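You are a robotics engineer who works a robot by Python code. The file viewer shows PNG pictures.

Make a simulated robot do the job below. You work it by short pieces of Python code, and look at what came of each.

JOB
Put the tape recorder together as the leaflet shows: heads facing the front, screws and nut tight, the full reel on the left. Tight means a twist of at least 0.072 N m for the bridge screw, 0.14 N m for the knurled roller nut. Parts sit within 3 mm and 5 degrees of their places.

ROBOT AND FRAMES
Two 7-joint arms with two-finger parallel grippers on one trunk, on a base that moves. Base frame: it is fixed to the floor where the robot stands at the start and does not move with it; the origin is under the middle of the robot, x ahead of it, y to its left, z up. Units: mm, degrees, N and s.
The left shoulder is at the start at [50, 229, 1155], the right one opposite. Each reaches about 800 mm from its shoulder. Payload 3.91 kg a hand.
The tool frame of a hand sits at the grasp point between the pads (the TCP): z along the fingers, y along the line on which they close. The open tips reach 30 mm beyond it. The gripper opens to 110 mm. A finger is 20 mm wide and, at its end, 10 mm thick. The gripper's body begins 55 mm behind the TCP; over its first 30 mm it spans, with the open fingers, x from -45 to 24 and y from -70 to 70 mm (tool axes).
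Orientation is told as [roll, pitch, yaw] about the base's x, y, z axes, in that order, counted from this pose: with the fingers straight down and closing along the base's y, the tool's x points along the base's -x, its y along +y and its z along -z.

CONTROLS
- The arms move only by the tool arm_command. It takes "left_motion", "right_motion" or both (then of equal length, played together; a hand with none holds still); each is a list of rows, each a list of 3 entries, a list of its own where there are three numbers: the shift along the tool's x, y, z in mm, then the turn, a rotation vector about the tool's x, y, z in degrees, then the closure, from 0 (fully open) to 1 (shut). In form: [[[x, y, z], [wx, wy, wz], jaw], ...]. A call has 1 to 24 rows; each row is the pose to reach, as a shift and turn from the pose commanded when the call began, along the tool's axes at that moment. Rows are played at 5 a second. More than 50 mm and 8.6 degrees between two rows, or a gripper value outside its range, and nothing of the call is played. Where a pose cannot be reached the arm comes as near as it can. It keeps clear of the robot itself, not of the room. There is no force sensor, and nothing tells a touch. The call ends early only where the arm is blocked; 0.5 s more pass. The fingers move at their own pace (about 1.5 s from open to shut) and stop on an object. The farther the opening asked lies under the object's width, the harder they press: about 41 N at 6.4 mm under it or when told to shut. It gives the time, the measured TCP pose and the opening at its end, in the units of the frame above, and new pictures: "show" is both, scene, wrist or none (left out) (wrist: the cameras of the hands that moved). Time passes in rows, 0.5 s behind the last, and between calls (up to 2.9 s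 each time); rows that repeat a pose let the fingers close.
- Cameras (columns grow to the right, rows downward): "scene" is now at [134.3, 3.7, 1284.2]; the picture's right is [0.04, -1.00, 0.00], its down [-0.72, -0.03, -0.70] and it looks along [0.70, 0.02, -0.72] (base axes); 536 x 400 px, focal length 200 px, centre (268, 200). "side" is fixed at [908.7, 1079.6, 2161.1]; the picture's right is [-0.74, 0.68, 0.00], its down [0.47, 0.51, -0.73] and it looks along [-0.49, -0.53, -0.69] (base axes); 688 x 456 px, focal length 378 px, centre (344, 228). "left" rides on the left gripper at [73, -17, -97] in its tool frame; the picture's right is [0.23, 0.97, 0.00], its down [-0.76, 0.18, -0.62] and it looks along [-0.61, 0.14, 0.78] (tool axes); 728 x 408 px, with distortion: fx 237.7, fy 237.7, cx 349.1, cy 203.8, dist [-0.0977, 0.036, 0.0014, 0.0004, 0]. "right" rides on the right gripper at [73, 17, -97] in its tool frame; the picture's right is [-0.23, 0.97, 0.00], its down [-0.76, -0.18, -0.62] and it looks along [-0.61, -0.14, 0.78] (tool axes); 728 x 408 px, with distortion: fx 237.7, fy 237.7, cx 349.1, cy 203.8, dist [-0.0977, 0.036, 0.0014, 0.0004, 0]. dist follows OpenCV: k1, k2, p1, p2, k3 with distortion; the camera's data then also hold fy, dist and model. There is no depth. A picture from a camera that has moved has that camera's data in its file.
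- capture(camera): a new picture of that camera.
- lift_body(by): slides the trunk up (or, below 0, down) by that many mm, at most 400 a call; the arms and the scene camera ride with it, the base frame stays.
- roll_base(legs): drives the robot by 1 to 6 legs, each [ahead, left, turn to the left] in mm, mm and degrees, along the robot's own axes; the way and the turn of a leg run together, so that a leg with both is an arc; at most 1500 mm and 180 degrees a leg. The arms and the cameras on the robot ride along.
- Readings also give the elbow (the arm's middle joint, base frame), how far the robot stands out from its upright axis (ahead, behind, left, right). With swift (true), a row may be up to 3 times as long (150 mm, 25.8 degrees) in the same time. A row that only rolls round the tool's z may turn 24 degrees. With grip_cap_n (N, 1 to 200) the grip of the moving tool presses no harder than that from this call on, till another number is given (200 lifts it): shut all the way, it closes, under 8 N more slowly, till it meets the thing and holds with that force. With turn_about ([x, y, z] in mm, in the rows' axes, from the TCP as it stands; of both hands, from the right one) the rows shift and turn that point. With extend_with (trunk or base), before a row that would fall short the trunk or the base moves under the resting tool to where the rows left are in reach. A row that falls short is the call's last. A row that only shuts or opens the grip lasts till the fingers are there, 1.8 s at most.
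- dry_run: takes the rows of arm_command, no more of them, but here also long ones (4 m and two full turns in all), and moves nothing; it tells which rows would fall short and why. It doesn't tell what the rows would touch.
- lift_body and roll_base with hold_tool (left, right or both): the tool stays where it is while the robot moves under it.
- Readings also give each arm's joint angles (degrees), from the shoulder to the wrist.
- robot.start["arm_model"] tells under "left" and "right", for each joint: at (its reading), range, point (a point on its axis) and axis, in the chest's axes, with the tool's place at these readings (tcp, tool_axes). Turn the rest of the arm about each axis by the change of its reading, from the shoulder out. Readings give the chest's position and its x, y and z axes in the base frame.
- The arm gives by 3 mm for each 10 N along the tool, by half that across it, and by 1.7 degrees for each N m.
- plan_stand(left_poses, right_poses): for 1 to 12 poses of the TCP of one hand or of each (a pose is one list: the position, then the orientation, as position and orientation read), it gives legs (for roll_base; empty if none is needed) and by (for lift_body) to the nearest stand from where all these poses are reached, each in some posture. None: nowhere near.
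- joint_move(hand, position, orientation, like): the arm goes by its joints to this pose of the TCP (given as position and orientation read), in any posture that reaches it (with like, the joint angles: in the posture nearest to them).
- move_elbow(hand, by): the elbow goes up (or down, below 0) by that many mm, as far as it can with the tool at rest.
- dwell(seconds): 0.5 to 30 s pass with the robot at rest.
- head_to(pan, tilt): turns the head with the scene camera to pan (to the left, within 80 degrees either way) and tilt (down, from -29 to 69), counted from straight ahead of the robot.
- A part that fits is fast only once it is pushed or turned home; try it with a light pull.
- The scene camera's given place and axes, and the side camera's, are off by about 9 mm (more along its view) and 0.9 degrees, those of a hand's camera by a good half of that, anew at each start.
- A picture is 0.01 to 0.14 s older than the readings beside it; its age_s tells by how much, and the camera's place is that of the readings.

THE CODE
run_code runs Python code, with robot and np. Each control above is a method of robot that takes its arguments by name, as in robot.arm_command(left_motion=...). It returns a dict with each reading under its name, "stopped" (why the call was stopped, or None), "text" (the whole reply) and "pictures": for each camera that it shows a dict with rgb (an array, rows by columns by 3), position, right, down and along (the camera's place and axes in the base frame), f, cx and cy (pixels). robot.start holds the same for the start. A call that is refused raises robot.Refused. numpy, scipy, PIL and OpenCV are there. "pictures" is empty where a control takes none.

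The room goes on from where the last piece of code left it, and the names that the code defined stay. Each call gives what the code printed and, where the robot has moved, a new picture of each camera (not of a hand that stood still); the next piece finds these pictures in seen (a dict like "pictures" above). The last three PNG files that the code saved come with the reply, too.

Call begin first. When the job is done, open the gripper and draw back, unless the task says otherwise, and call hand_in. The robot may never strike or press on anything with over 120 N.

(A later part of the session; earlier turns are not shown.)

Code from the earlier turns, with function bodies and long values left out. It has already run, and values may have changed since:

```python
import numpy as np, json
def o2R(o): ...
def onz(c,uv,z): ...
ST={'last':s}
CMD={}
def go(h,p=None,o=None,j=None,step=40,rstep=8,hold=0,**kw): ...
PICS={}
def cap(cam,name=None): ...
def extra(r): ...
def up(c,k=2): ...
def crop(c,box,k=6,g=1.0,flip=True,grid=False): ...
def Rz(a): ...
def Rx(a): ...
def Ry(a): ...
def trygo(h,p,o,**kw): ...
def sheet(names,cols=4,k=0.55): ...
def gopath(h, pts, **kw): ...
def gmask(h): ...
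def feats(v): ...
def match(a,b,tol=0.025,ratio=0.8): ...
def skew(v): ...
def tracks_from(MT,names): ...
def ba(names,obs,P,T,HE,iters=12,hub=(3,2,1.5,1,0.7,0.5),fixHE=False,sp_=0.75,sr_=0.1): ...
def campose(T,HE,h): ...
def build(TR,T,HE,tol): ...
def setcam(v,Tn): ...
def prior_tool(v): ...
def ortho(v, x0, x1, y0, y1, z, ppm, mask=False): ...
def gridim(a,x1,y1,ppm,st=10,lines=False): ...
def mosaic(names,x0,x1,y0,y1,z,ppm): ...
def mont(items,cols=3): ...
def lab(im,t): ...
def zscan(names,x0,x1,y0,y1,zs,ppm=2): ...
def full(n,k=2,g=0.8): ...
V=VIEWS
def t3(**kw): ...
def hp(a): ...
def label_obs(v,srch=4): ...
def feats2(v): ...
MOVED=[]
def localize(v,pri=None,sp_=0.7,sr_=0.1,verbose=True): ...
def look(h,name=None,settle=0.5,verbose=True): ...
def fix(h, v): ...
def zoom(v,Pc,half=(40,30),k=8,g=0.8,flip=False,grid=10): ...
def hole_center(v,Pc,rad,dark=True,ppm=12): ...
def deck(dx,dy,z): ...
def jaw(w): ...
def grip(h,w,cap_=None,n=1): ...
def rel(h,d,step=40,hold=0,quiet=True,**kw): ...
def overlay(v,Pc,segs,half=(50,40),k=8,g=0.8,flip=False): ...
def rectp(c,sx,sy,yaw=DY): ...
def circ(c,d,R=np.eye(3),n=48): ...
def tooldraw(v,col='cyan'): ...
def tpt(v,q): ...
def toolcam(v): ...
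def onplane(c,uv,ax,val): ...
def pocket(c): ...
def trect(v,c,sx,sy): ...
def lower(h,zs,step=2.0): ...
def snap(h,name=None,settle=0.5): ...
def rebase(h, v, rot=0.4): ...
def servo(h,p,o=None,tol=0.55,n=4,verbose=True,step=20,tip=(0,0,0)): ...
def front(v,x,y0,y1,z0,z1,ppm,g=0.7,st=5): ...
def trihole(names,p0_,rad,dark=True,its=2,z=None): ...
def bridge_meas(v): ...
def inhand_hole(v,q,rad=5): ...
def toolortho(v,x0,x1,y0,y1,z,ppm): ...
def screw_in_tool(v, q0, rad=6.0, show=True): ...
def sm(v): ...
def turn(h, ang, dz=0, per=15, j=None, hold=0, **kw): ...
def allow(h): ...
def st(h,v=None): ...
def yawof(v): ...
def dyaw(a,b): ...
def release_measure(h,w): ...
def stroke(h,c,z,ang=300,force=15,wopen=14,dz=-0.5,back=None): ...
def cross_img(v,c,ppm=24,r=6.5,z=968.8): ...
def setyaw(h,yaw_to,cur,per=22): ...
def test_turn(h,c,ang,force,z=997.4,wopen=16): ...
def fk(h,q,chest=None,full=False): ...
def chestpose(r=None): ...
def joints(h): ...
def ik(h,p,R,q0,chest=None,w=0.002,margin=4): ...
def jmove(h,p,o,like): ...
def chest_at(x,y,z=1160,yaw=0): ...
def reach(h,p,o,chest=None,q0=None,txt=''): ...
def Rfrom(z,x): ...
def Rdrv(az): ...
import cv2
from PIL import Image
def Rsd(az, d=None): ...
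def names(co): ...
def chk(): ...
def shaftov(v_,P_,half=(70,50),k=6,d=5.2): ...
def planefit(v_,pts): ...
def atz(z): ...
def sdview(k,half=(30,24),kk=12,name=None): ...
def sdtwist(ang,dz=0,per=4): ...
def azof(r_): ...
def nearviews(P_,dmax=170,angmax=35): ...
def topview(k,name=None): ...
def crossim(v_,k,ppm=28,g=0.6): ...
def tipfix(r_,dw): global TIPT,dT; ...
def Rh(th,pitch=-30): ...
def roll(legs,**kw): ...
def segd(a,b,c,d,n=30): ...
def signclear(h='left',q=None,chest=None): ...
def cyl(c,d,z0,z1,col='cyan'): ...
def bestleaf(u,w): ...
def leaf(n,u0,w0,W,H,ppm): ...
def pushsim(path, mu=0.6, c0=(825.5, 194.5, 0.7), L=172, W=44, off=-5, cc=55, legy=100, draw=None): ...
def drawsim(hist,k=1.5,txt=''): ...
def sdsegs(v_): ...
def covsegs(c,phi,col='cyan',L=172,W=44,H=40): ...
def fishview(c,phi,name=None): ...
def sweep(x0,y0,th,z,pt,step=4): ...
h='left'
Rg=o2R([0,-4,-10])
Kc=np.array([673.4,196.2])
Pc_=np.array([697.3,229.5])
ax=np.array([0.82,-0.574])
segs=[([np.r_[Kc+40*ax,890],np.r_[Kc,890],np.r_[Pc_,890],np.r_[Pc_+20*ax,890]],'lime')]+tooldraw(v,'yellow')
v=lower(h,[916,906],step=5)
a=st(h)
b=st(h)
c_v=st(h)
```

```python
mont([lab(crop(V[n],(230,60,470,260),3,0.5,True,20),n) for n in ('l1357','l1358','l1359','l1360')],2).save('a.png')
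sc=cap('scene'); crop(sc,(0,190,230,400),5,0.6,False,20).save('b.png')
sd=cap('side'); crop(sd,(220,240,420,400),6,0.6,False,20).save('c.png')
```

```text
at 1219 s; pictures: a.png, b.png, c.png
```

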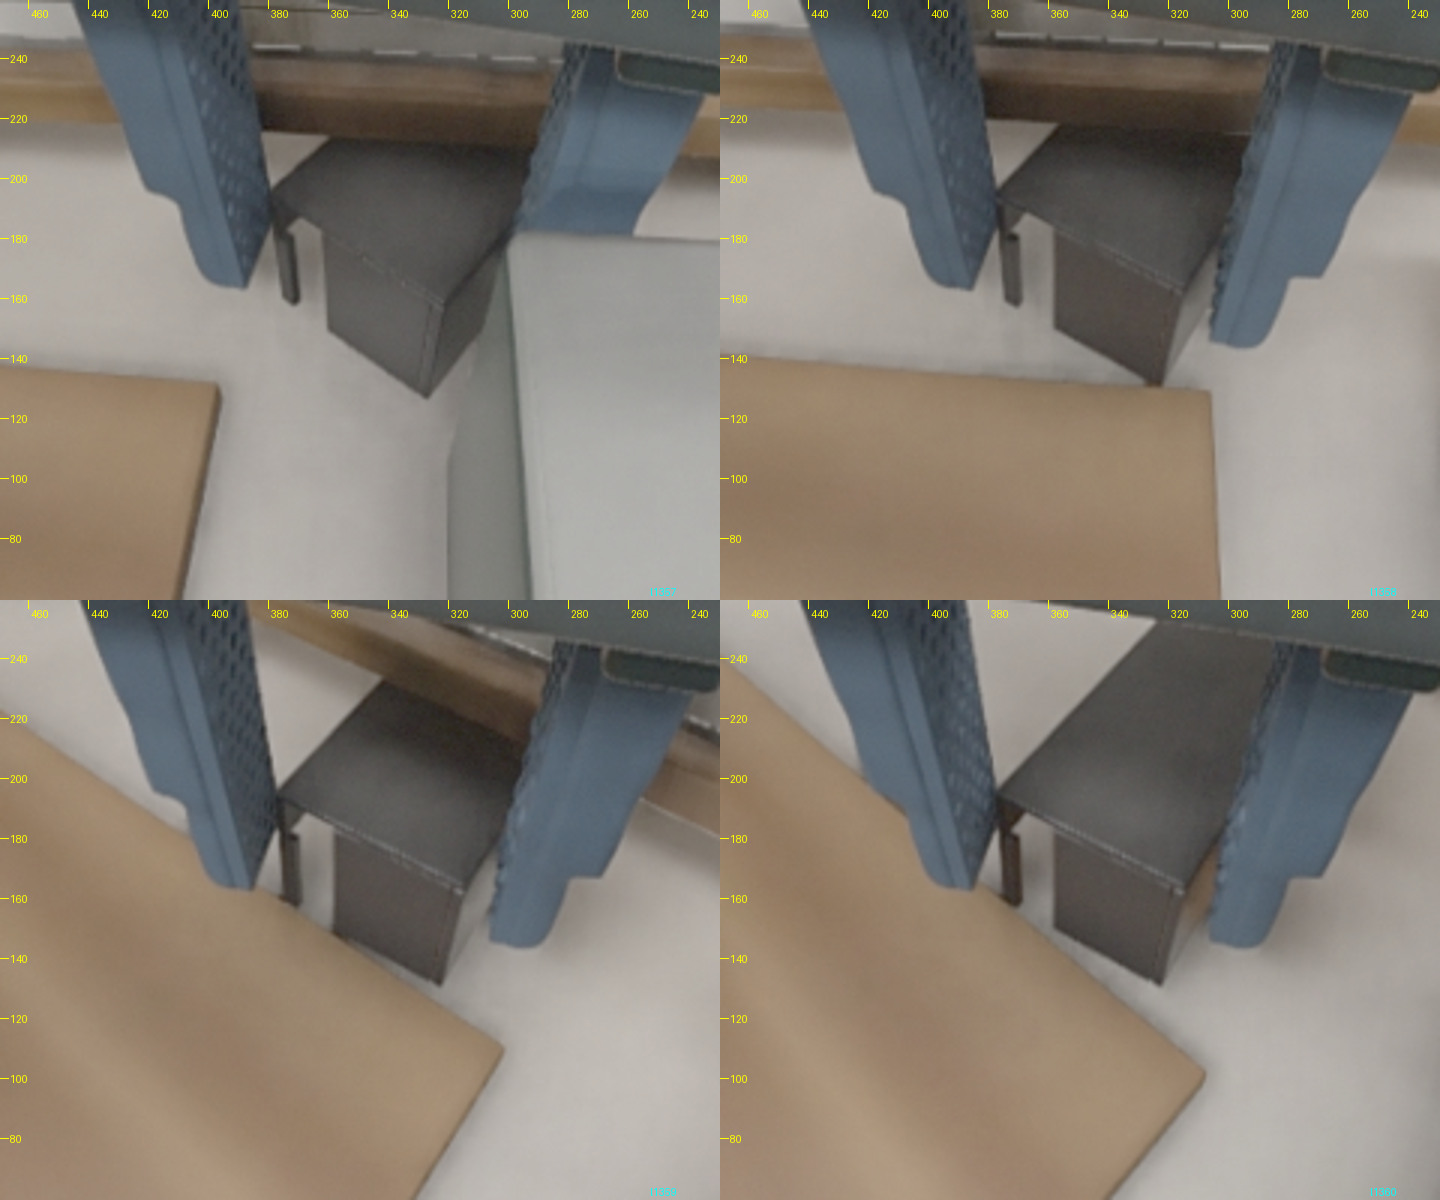

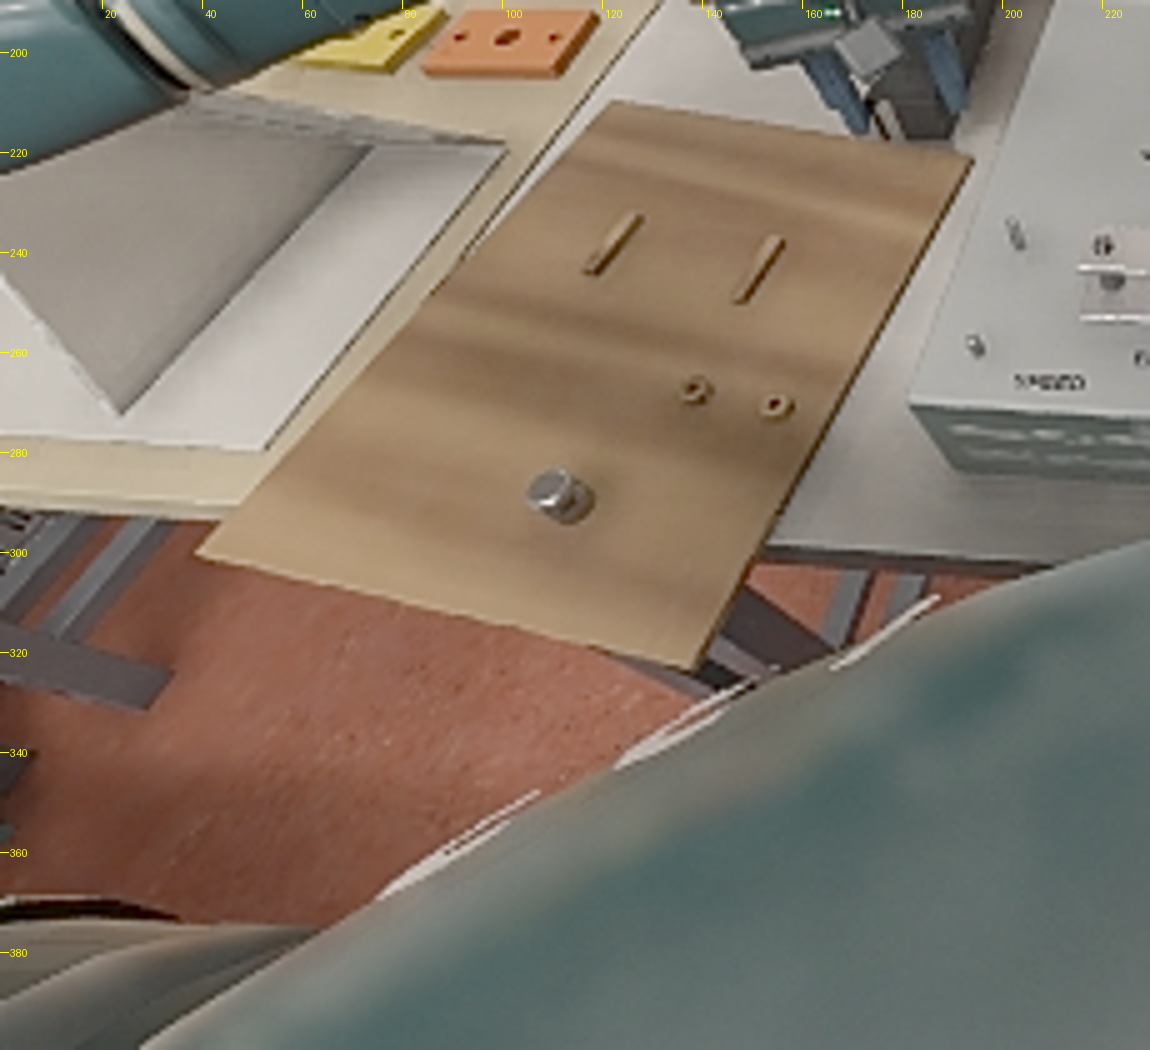

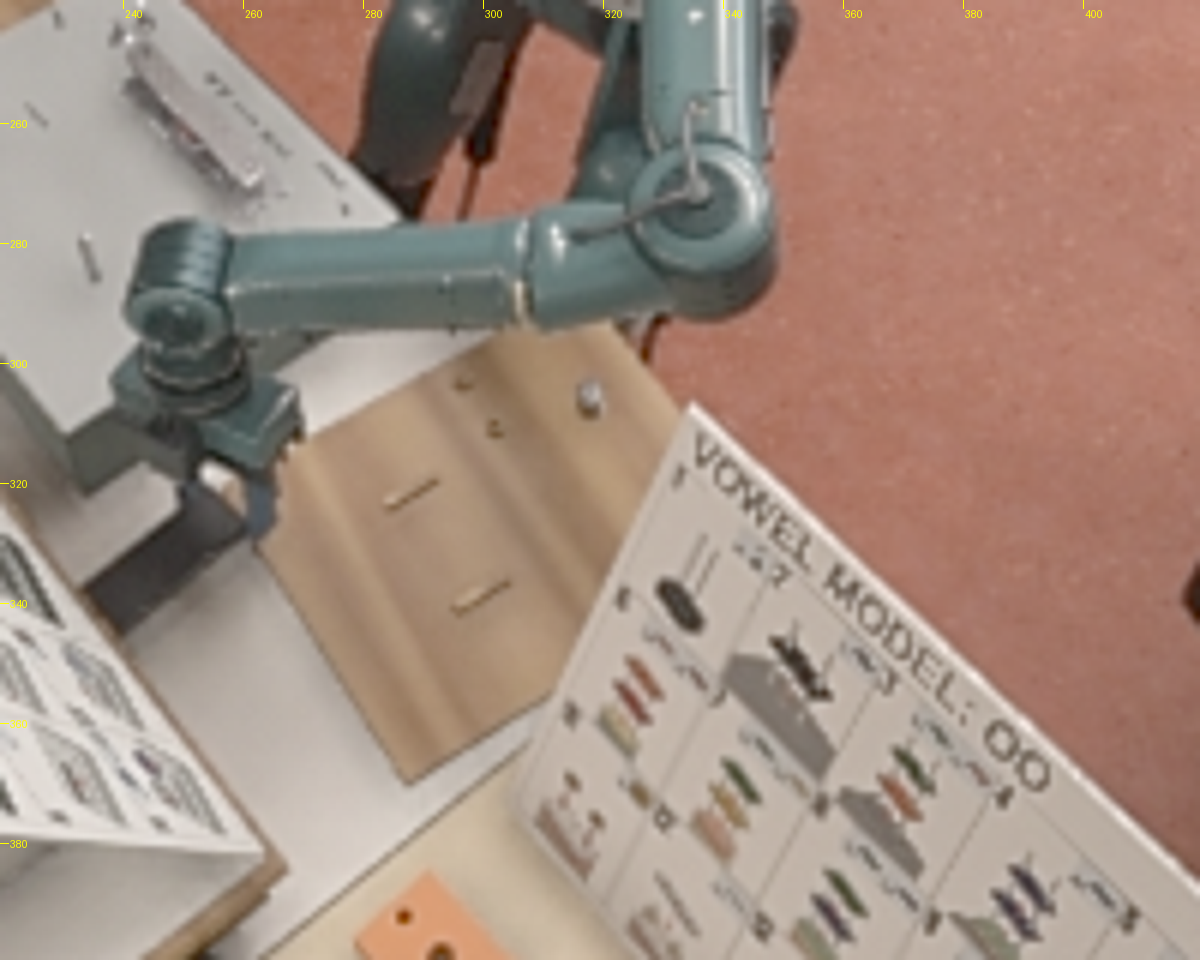

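```python
for n,u in (('l1355',(397.5,135)),('l1357',(397,132)),('l1358',(306,129)),('l1359',(301,109.5)),('l1360',(307.5,101.5))): print(n,[onz(V[n],u,z) for z in (857.3,859.5)])
print('edge now',[onz(V['l1360'],u,857.3) for u in ((307.5,101.5),(385,163),(470,237),(492,260))])
print('cover corner bottom in l1360: ray',[onz(V['l1360'],(322.5,131.5),z) for z in (853,856,859)],'top',[onz(V['l1360'],(316,163),z) for z in (891,894,897)])
print('board corners scene',[np.round(onz(sc,u,857.3)) for u in ((121.5,209.5),(194,221),(138.5,323),(38.5,300))],'guide',onz(sc,(109,288),881))
print('corner tri',t3(w1=(241,128),w2=(150.5,109),w3=(141,95),w4=(188,95),w5=(224,113),w6=(171,122)))
```

```text
l1355 [array([675.16, 241.61, 857.3 ]), array([674.1 , 241.09, 859.5 ])]
l1357 [array([675. , 241.7, 857.3]), array([673.97, 241.18, 859.5 ])]
l1358 [array([674.33, 242.35, 857.3 ]), array([673.28, 242.75, 859.5 ])]
l1359 [array([671.96, 241.78, 857.3 ]), array([671.  , 241.68, 859.5 ])]
l1360 [array([594.24, 242.23, 857.3 ]), array([593.38, 242.12, 859.5 ])]
edge now [array([594.24, 242.23, 857.3 ]), array([601.29, 308.9 , 857.3 ]), array([617.38, 432.21, 857.3 ]), array([627.67, 488.06, 857.3 ])]
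cover corner bottom in l1360: ray [array([608.03, 260.5 , 853.  ]), array([606.61, 259.98, 856.  ]), array([605.2 , 259.46, 859.  ])] top [array([608.24, 260.52, 891.  ]), array([606.33, 259.82, 894.  ]), array([604.42, 259.12, 897.  ])]
board corners scene [array([639., 467., 857.]), array([603., 232., 857.]), array([344., 267., 857.]), array([378., 503., 857.])] guide [400.49 347.47 881.  ]
corner tri (array([674.91, 242.18, 857.51]), array([0.34, 0.22, 0.18, 0.21, 0.34, 0.15]))
at 1219 s; pictures: none, as the robot has not moved
```

```python
MOVED.append((np.array([390,230,840]),np.array([690,505,890])))
go('right',[420,-200,1060],[0,0,-130],quiet=True)
go('right',[380,-60,1060],[0,10,-170],quiet=True); print(joints('right'))
a=snap('right','fl1'); localize(a)
sd2=cap('side'); 
df=np.abs(cv2.GaussianBlur(sd2['rgb'].astype(float),(0,0),0.8)-cv2.GaussianBlur(PICS['sd']['rgb'].astype(float),(0,0),0.8)).max(2)
Image.fromarray(np.clip(df*5,0,255).astype(np.uint8)).resize((1376,912),Image.NEAREST).save('b.png')
crop(a,(0,0,728,300),2,0.6,False,20).save('a.png')
```

```text
[ 124.5   24.6 -102.1  139.3  -76.6   71.2  100.7]
fl1: 53 feats (44 ok), 7 labels [0.1 0.  0.  0.1 0.1 0.  0.1]; tcp [ 379.63  -58.23 1060.45] o [   0.21    9.99 -170.  ] d=[ 0.39  0.96 -0.28  0.03 -0.    0.01] sd=[0.23 0.2  0.26] vs cmd [-0.37  1.77  0.45]
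at 1224 s; pictures: scene, right, side, b.png, a.png
```

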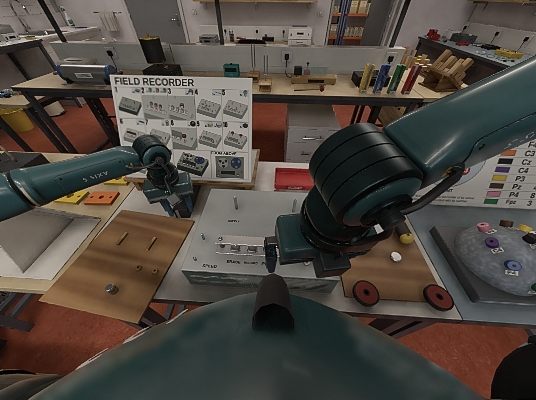

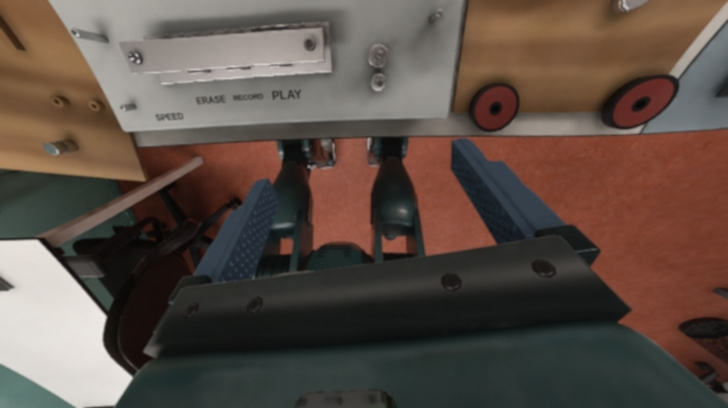

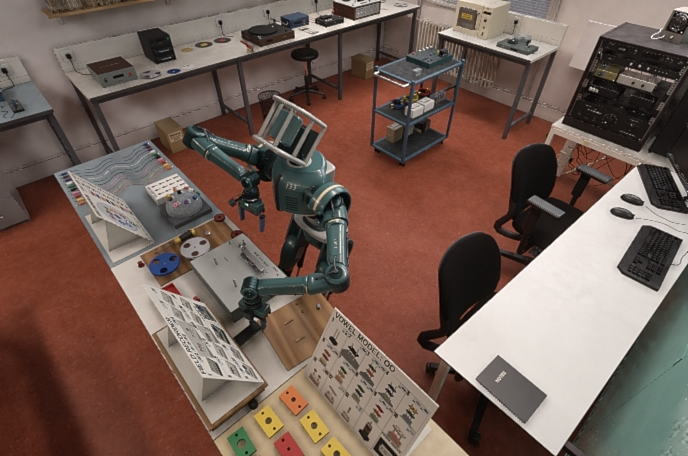

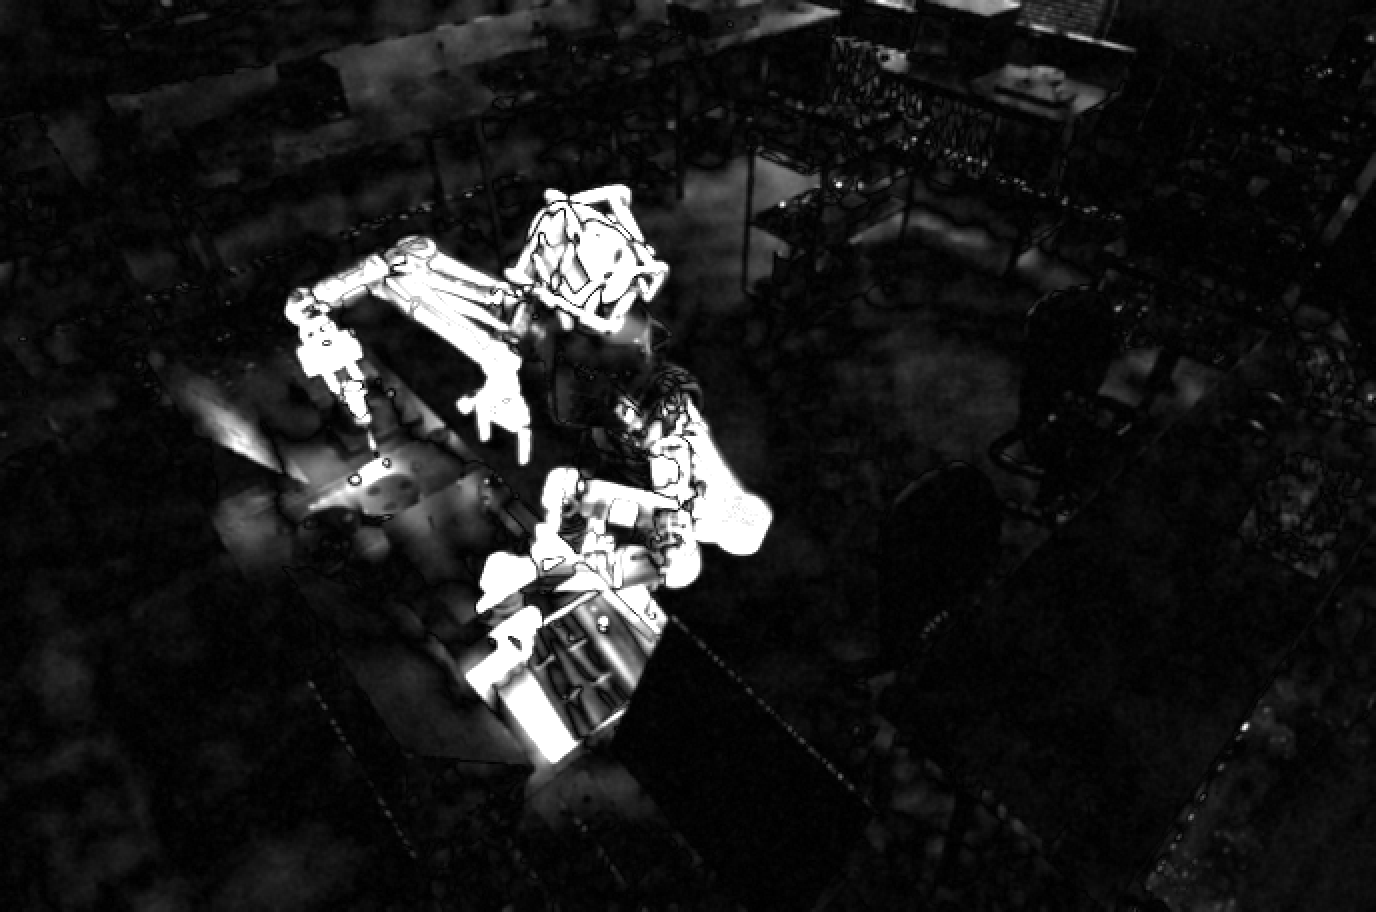

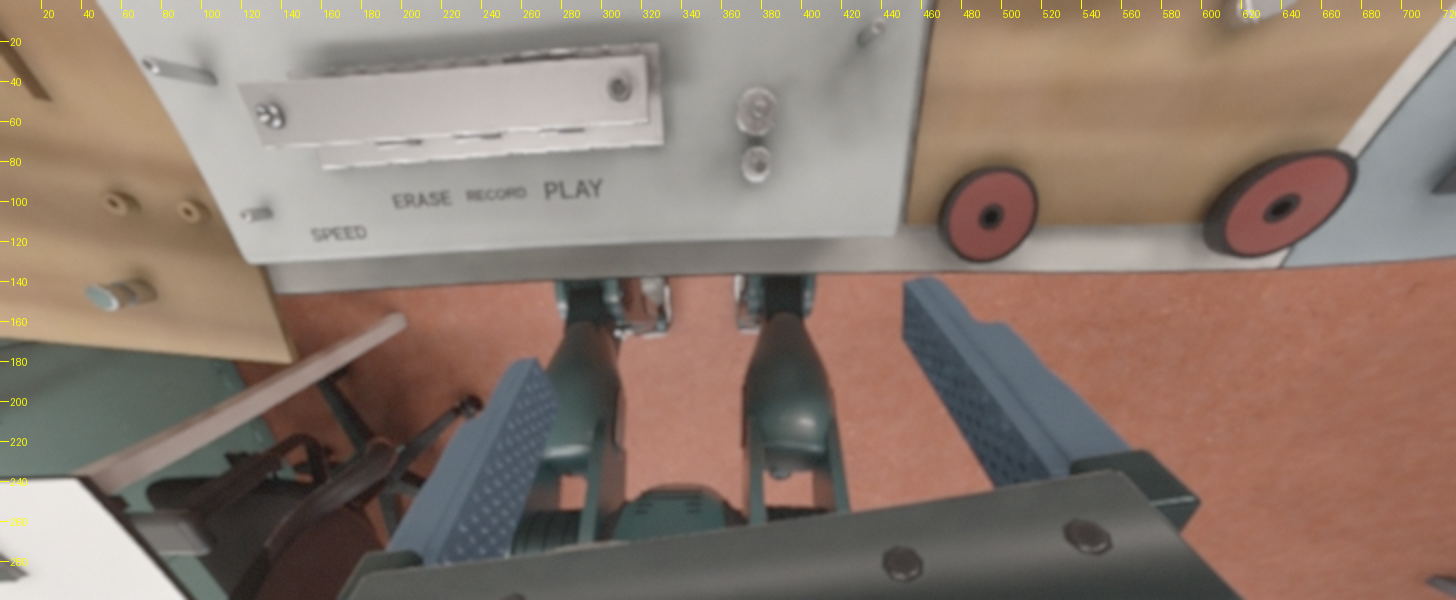

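```python
go('right',[420,-200,1060],[0,0,-130],quiet=True); go('right',[490,-300,1080],[0,0,-60],quiet=True)
v=look('left',verbose=True)
zt=896.5
Kt=onz(v,(316,163),zt); Pt=onz(v,(376,193.5),zt); Lt=onz(v,(325,252),zt); print(Kt,Pt,Lt,np.linalg.norm(Kt-Pt),np.degrees(np.arctan2(*(Lt-Pt)[1::-1])),np.degrees(np.arctan2(*(Pt-Kt)[1::-1])))
gridim(ortho(v,570,720,220,340,zt,6),720,340,6,10).save('a.png')
```

```text
l1361: 2 feats (1 ok), 0 labels []; tcp [606.45 277.29 910.63] o [ 0.18 -4.13 21.49] d=[ 0.02 -0.05 -0.08 -0.01 -0.   -0.  ] sd=[0.55 0.67 0.58] vs cmd [ 0.56 -0.05 -0.87]
[604.56 259.2  896.5 ] [602.88 297.89 896.5 ] [669.17 303.19 896.5 ] 38.72909750889737 4.572796286126226 92.47822188337534
at 1228 s; pictures: scene, right, side, a.png
```

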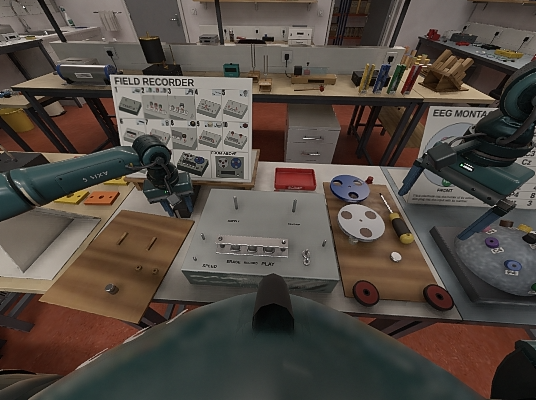

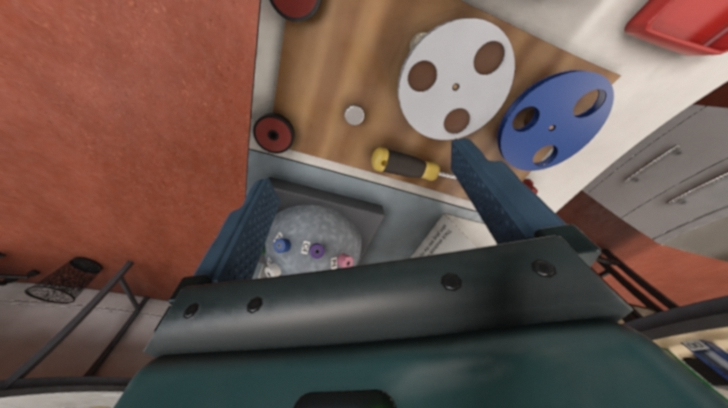

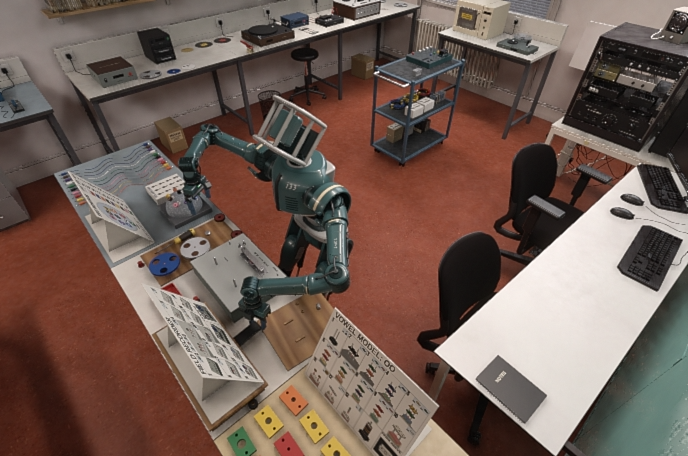

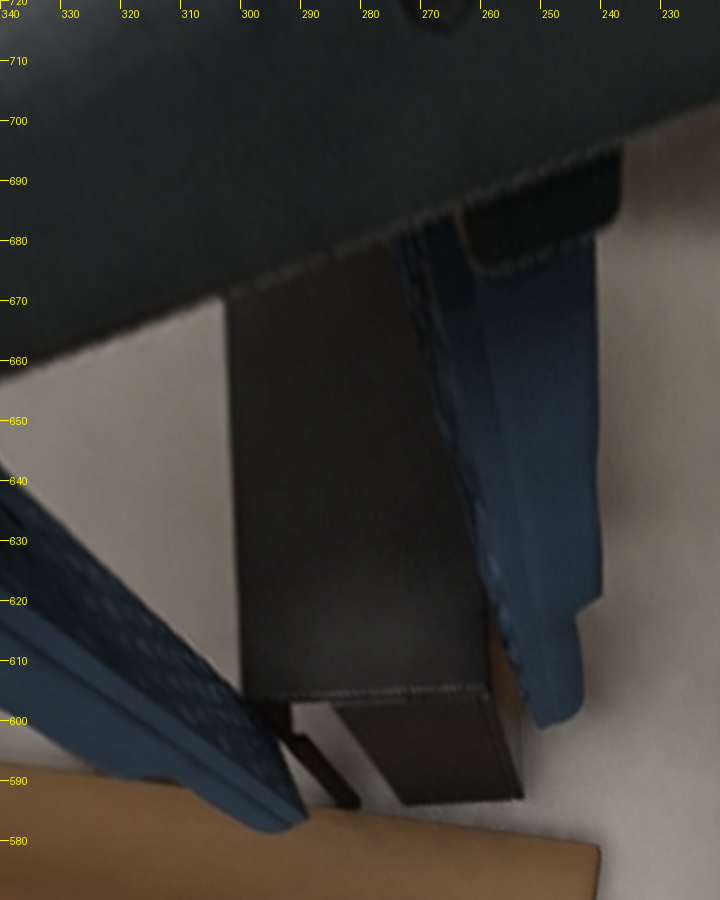

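```python
h='left'
rel(h,[6,0,0],step=3); rel(h,[29,0,-2],step=6); a=st(h)
go(h,None,Rz(40)@CMD[h][1],rstep=2.5,quiet=True); b=st(h)
sd=cap('side'); crop(sd,(200,270,340,400),6,0.6,False,20).save('b.png')
mont([lab(crop(v_,(230,60,470,260),3,0.5,True,20),v_['name']) for v_ in (a,b)],2).save('a.png')
```

```text
l1362 yaw 22.0 cmdz 909.5 tcp [640.55 277.99 909.49] d [-0.34  0.65 -0.01] rerr [ 0.23 -0.15 -0.52] open 45.7 sd [0.6  0.09]
 l1363 yaw 62.0 cmdz 909.5 tcp [640.42 278.59 908.67] d [-0.47  1.25 -0.83] rerr [ 0.15 -0.17 -0.45] open 45.7 sd [1. 1.]
at 1235 s; pictures: scene, left, side, b.png, a.png
```

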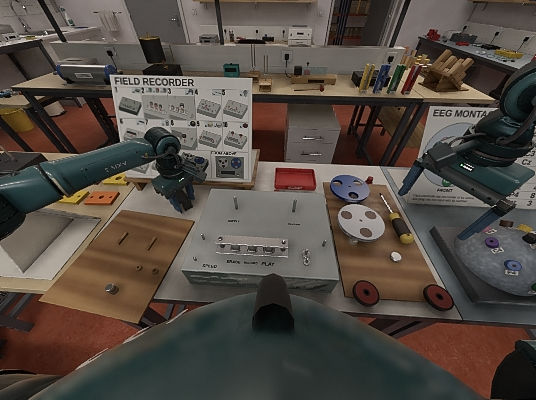

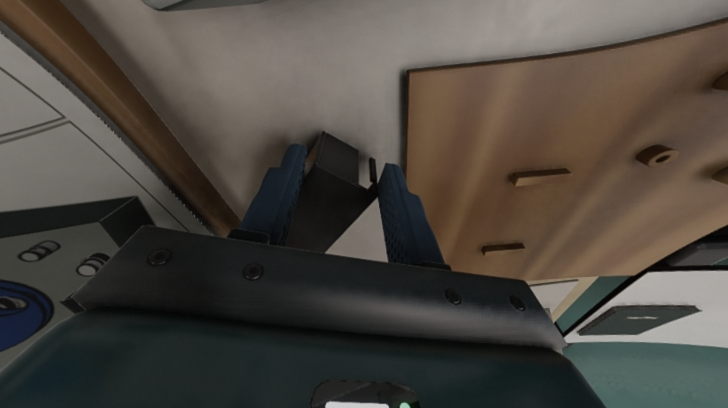

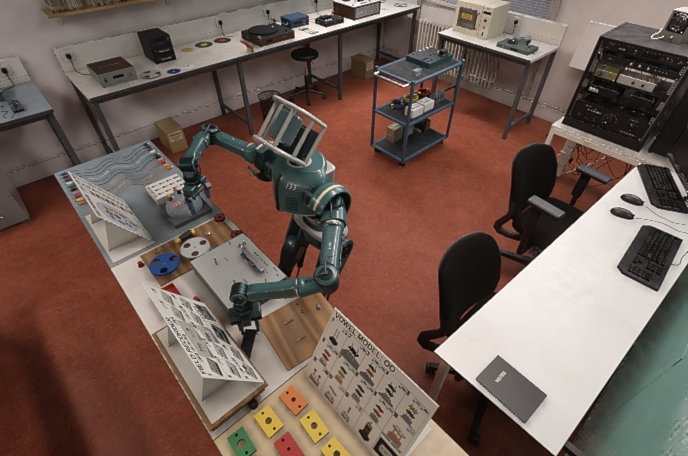

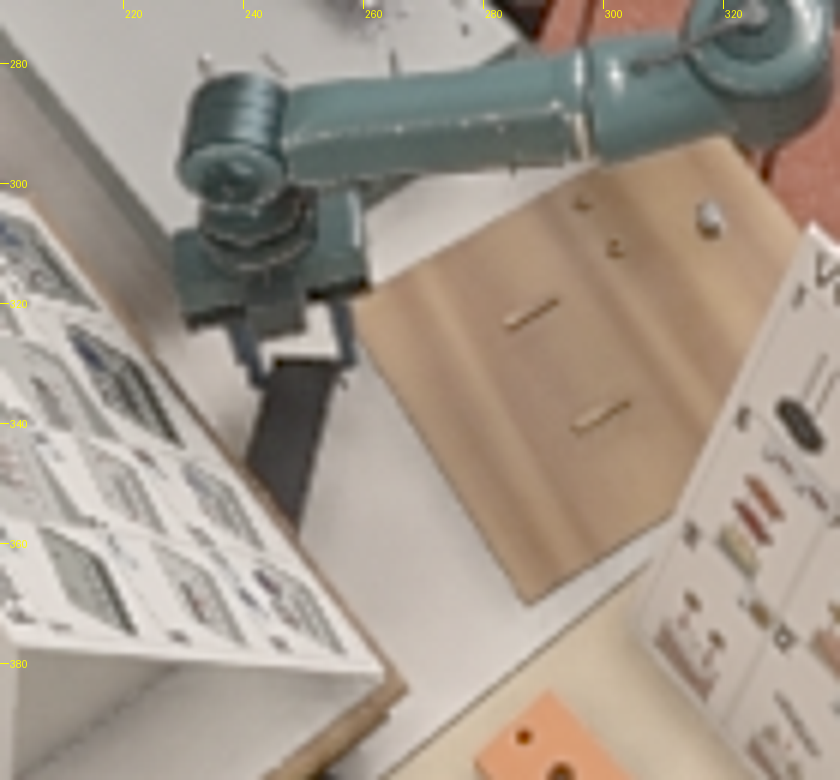

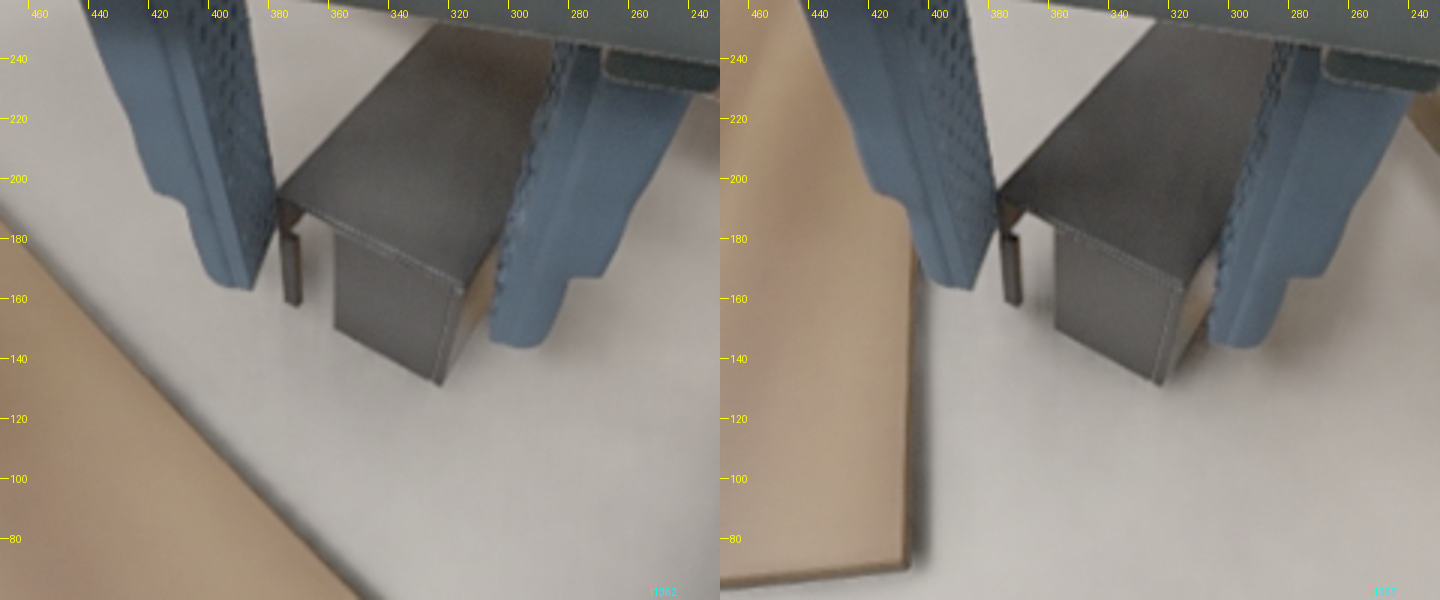

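```python
go(h,None,Rz(40)@CMD[h][1],rstep=2.5,quiet=True); b=st(h)
v=lower(h,[906.5,905],step=2)
grip(h,62,n=2); rel(h,[0,0,30],step=10); rel(h,[0,0,50],step=25)
go(h,[640,300,1010],[0,0,90],j=0,quiet=True); a=look(h,'v4')
crop(a,(0,0,728,260),2,0.55,False,20).save('a.png')
```

```text
l1364 yaw 102.0 cmdz 909.5 tcp [641.73 278.69 909.79] d [0.83 1.35 0.29] rerr [ 0.25 -0.09 -0.26] open 45.7 sd [1. 1.]
 l1365 cmd z 906.5: tcp [640.39 278.36 906.68] d [-0.5   1.02  0.18] rerr [ 0.33 -0.14 -0.27] open 45.7
 l1366 cmd z 905: tcp [640.4  278.35 906.61] d [-0.5   1.01  1.61] rerr [ 0.32 -0.17 -0.28] open 45.7
v4: 41 feats (23 ok), 0 labels []; tcp [ 640.17  301.33 1010.4 ] o [-0.01 -0.05 89.73] d=[ 1.11 -0.11 -0.23  0.02  0.02 -0.04] sd=[0.19 0.16 0.23] vs cmd [0.17 1.33 0.4 ]
at 1246 s; pictures: scene, left, side, a.png
```

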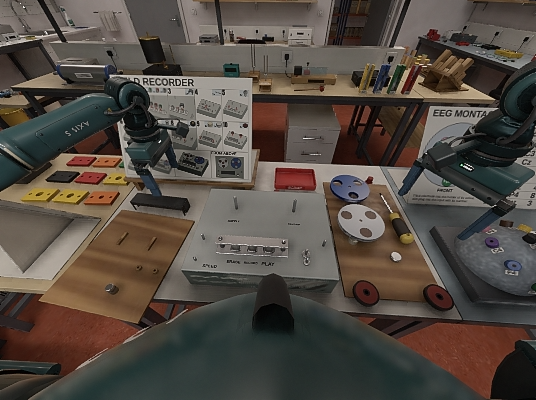

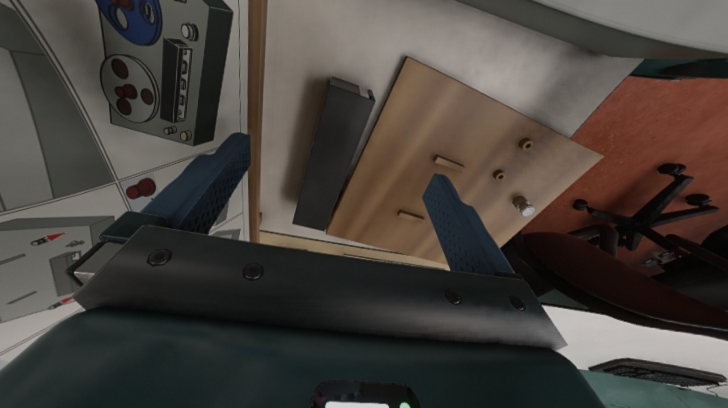

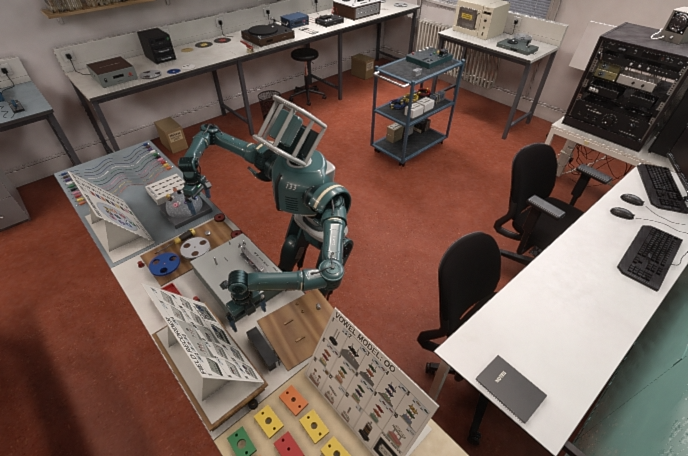

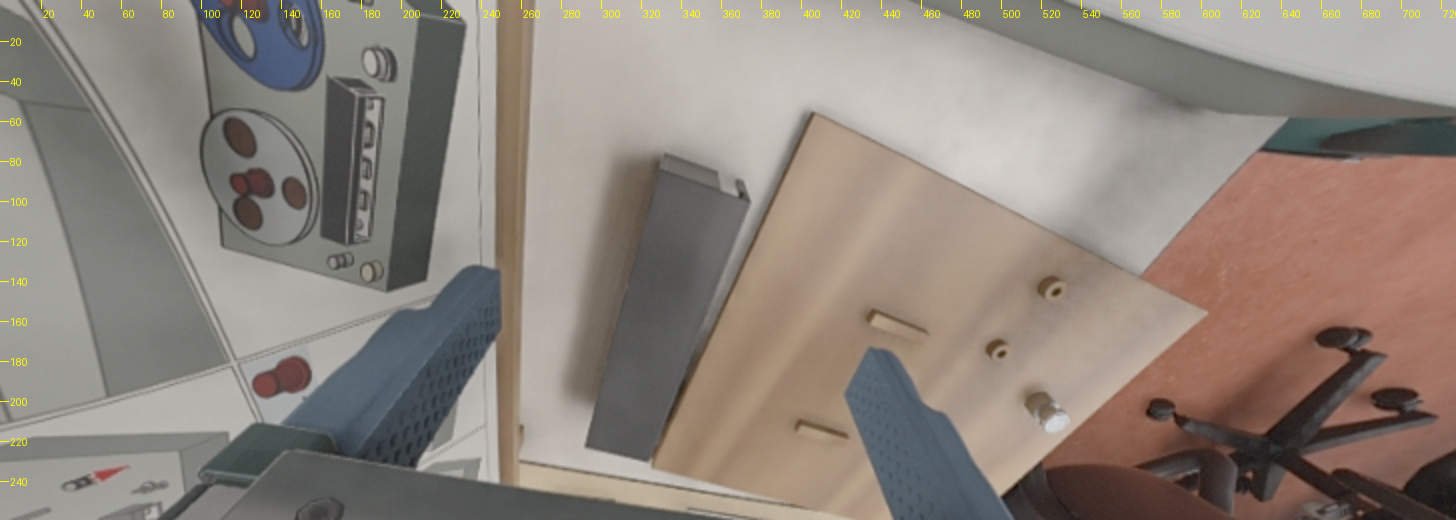

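```python
go(h,[480,330,1040],[0,0,80],quiet=True); go(h,[290,440,1000],[0,0,70],quiet=True); print(joints(h),ST['last']['left_elbow'])
a=look(h,'fl2')
go(h,[270,470,1000],[0,0,160],quiet=True); b=look(h,'fl3'); print(joints(h))
mont([lab(crop(v_,(0,0,728,260),2,0.6,False,20),v_['name']) for v_ in (a,b)],1).save('a.png')
```

```text
[ 75.1 128.5 -81.4 139.7 -86.1  80.8 -99.1] [-2.9, 481.7, 1234.3]
fl2: 6 feats (3 ok), 0 labels []; tcp [292.14 443.22 998.24] o [ 0.05  0.19 69.71] d=[-0.13 -0.08  0.24  0.01  0.11  0.03] sd=[0.68 0.67 0.68] vs cmd [ 2.14  3.22 -1.76]
fl3: 5 feats (3 ok), 0 labels []; tcp [ 269.81  472.02 1002.01] o [  0.03   0.18 159.63] d=[-0.03  0.04  0.04  0.03  0.01  0.03] sd=[0.69 0.69 0.69] vs cmd [-0.19  2.02  2.01]
[ 72.9 134.4 -81.4 136.5 -84.4  78.7 -18.2]
at 1253 s; pictures: scene, left, side, a.png
```

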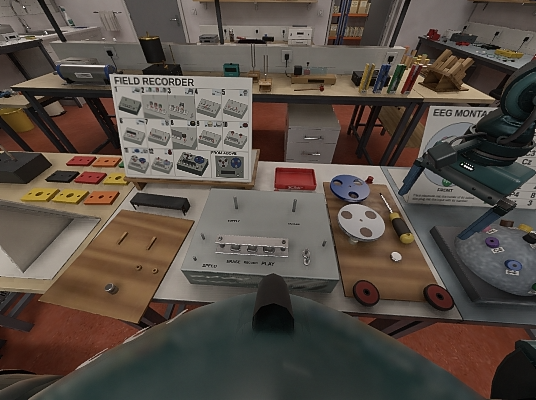

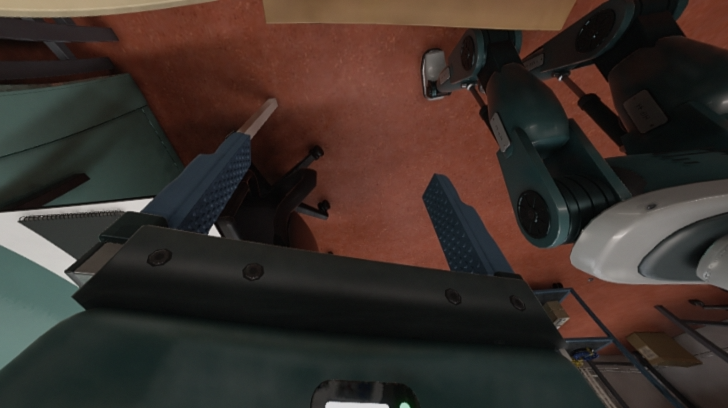

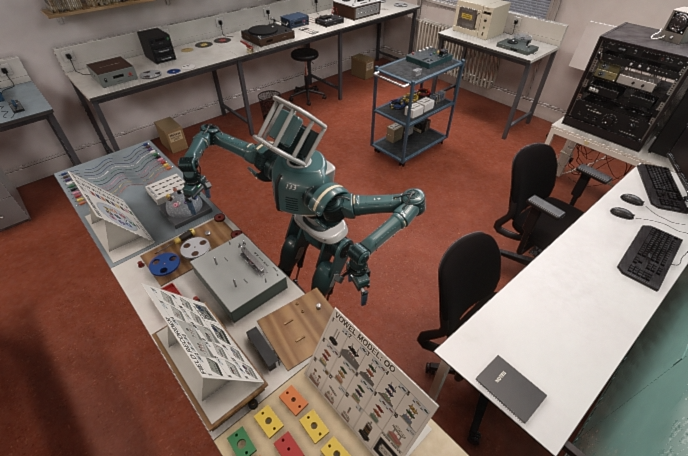

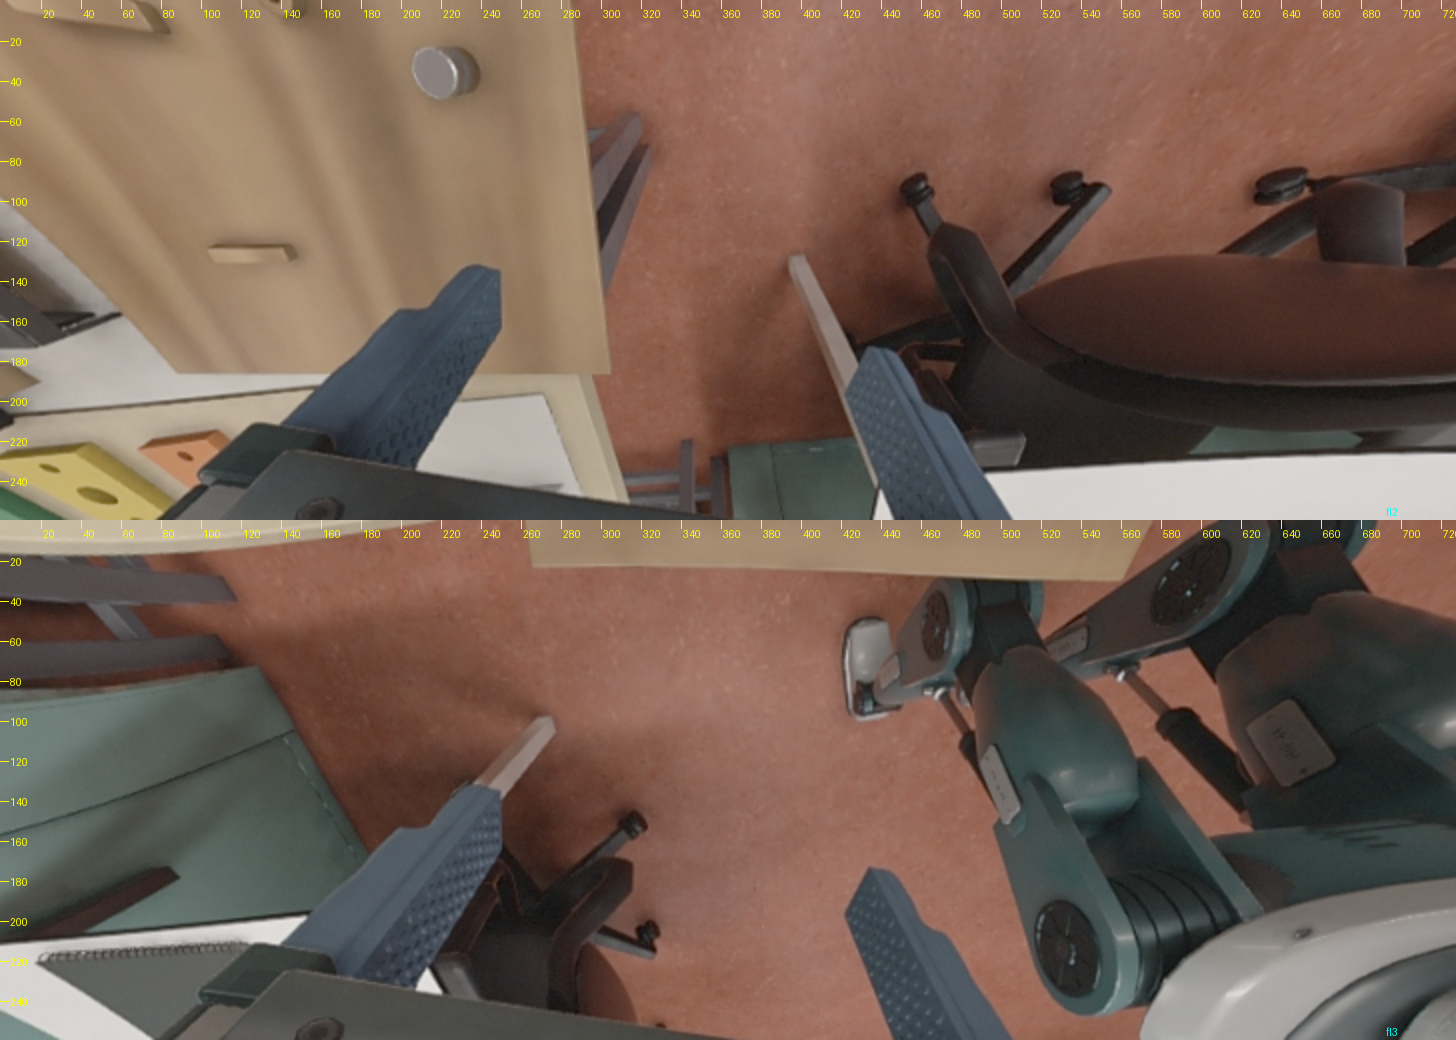

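```python
print('FL',t3(fl2=(304.5,186),fl3=(265,23)),'FR',t3(fl3=(560,30),v4=(603,156),fl1=(147,180)))
print('BR',t3(v4=(405.5,55.5),l1360=(307.5,101.5),l1363=(406.5,71)),'BL',t3(v4=(325.5,233),fl2=(88,185.5)))
go(h,[200,500,950],[0,0,120],quiet=True); print(joints(h),ST['last']['left_elbow'])
go(h,[180,520,740],[0,0,80],quiet=True); print(joints(h),ST['last']['left_elbow'],ST['last']['chest position'])
a=snap(h,'fl4')
crop(a,(0,0,728,260),2,0.55,False,20).save('a.png')
```

```text
FL (array([352.07, 528.18, 854.18]), array([0.85, 0.85])) FR (array([317.69, 279.71, 856.42]), array([1.13, 1.4 , 1.37]))
BR (array([595.03, 242.22, 854.91]), array([0.4 , 0.2 , 0.54])) BL (array([628.58, 487.96, 856.22]), array([0.39, 0.39]))
[ 76.  145.4 -99.2 133.2 -93.5  69.3 -72.9] [-70.6, 422.3, 1246.5]
[  75.2  113.7 -141.5  108.1 -113.    27.2  -95.5] [51.5, 515.7, 1201.5] [118.9, -0.1, 1186.9]
at 1256 s; pictures: scene, left, side, a.png
```

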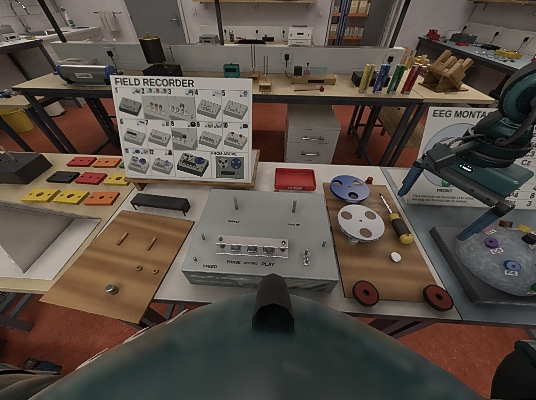

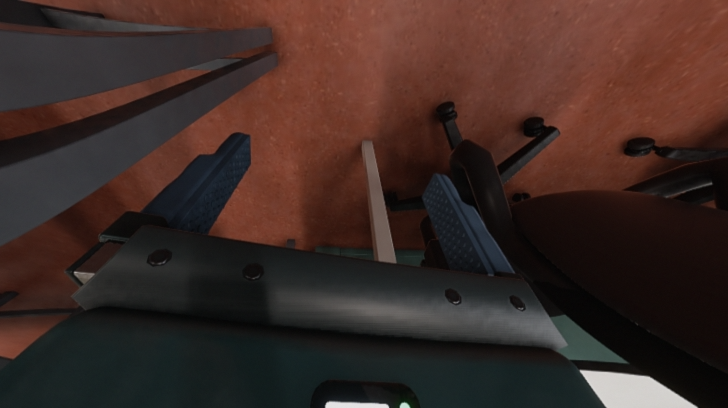

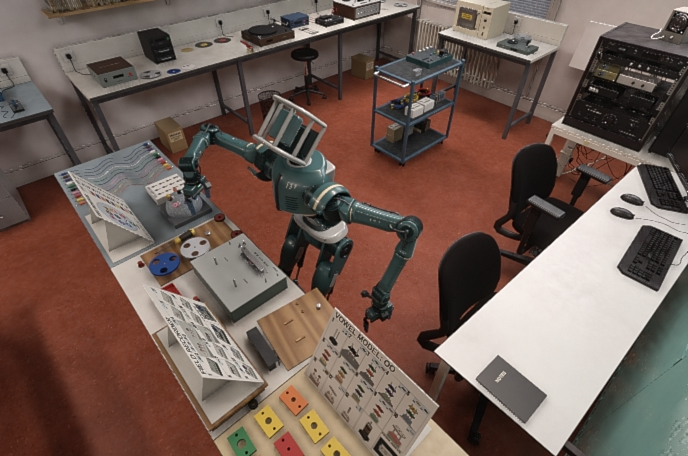

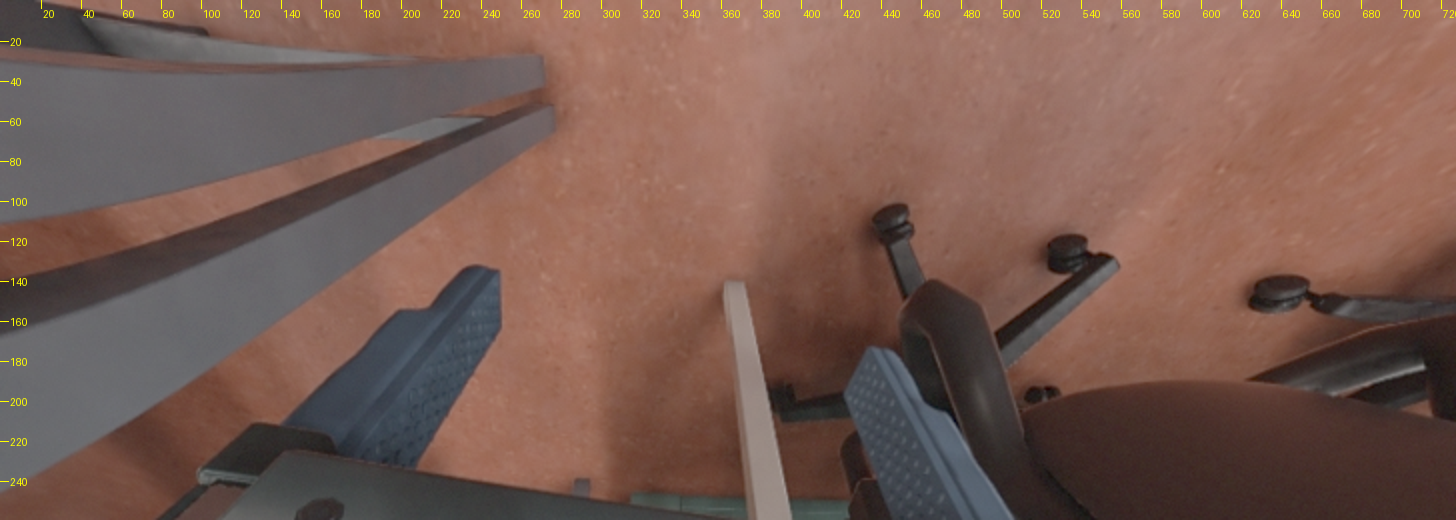

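```python
go(h,[190,430,740],[0,0,20],quiet=True); print(joints(h),ST['last']['left_elbow'])
a=snap(h,'fl5')
go(h,[200,400,740],[-20,0,20],quiet=True); print(joints(h),ST['last']['left_elbow'])
b=snap(h,'fl6')
mont([lab(crop(v_,(0,0,728,260),2,0.55,False,20),v_['name']) for v_ in (a,b)],1).save('a.png')
```

```text
[  59.7  102.1 -138.3  122.  -154.7   28.1 -102.4] [115.0, 533.3, 1203.6]
[  28.9   98.  -113.9  115.6 -131.4   -0.7 -121.4] [144.5, 538.0, 1210.2]
at 1261 s; pictures: scene, left, side, a.png
```

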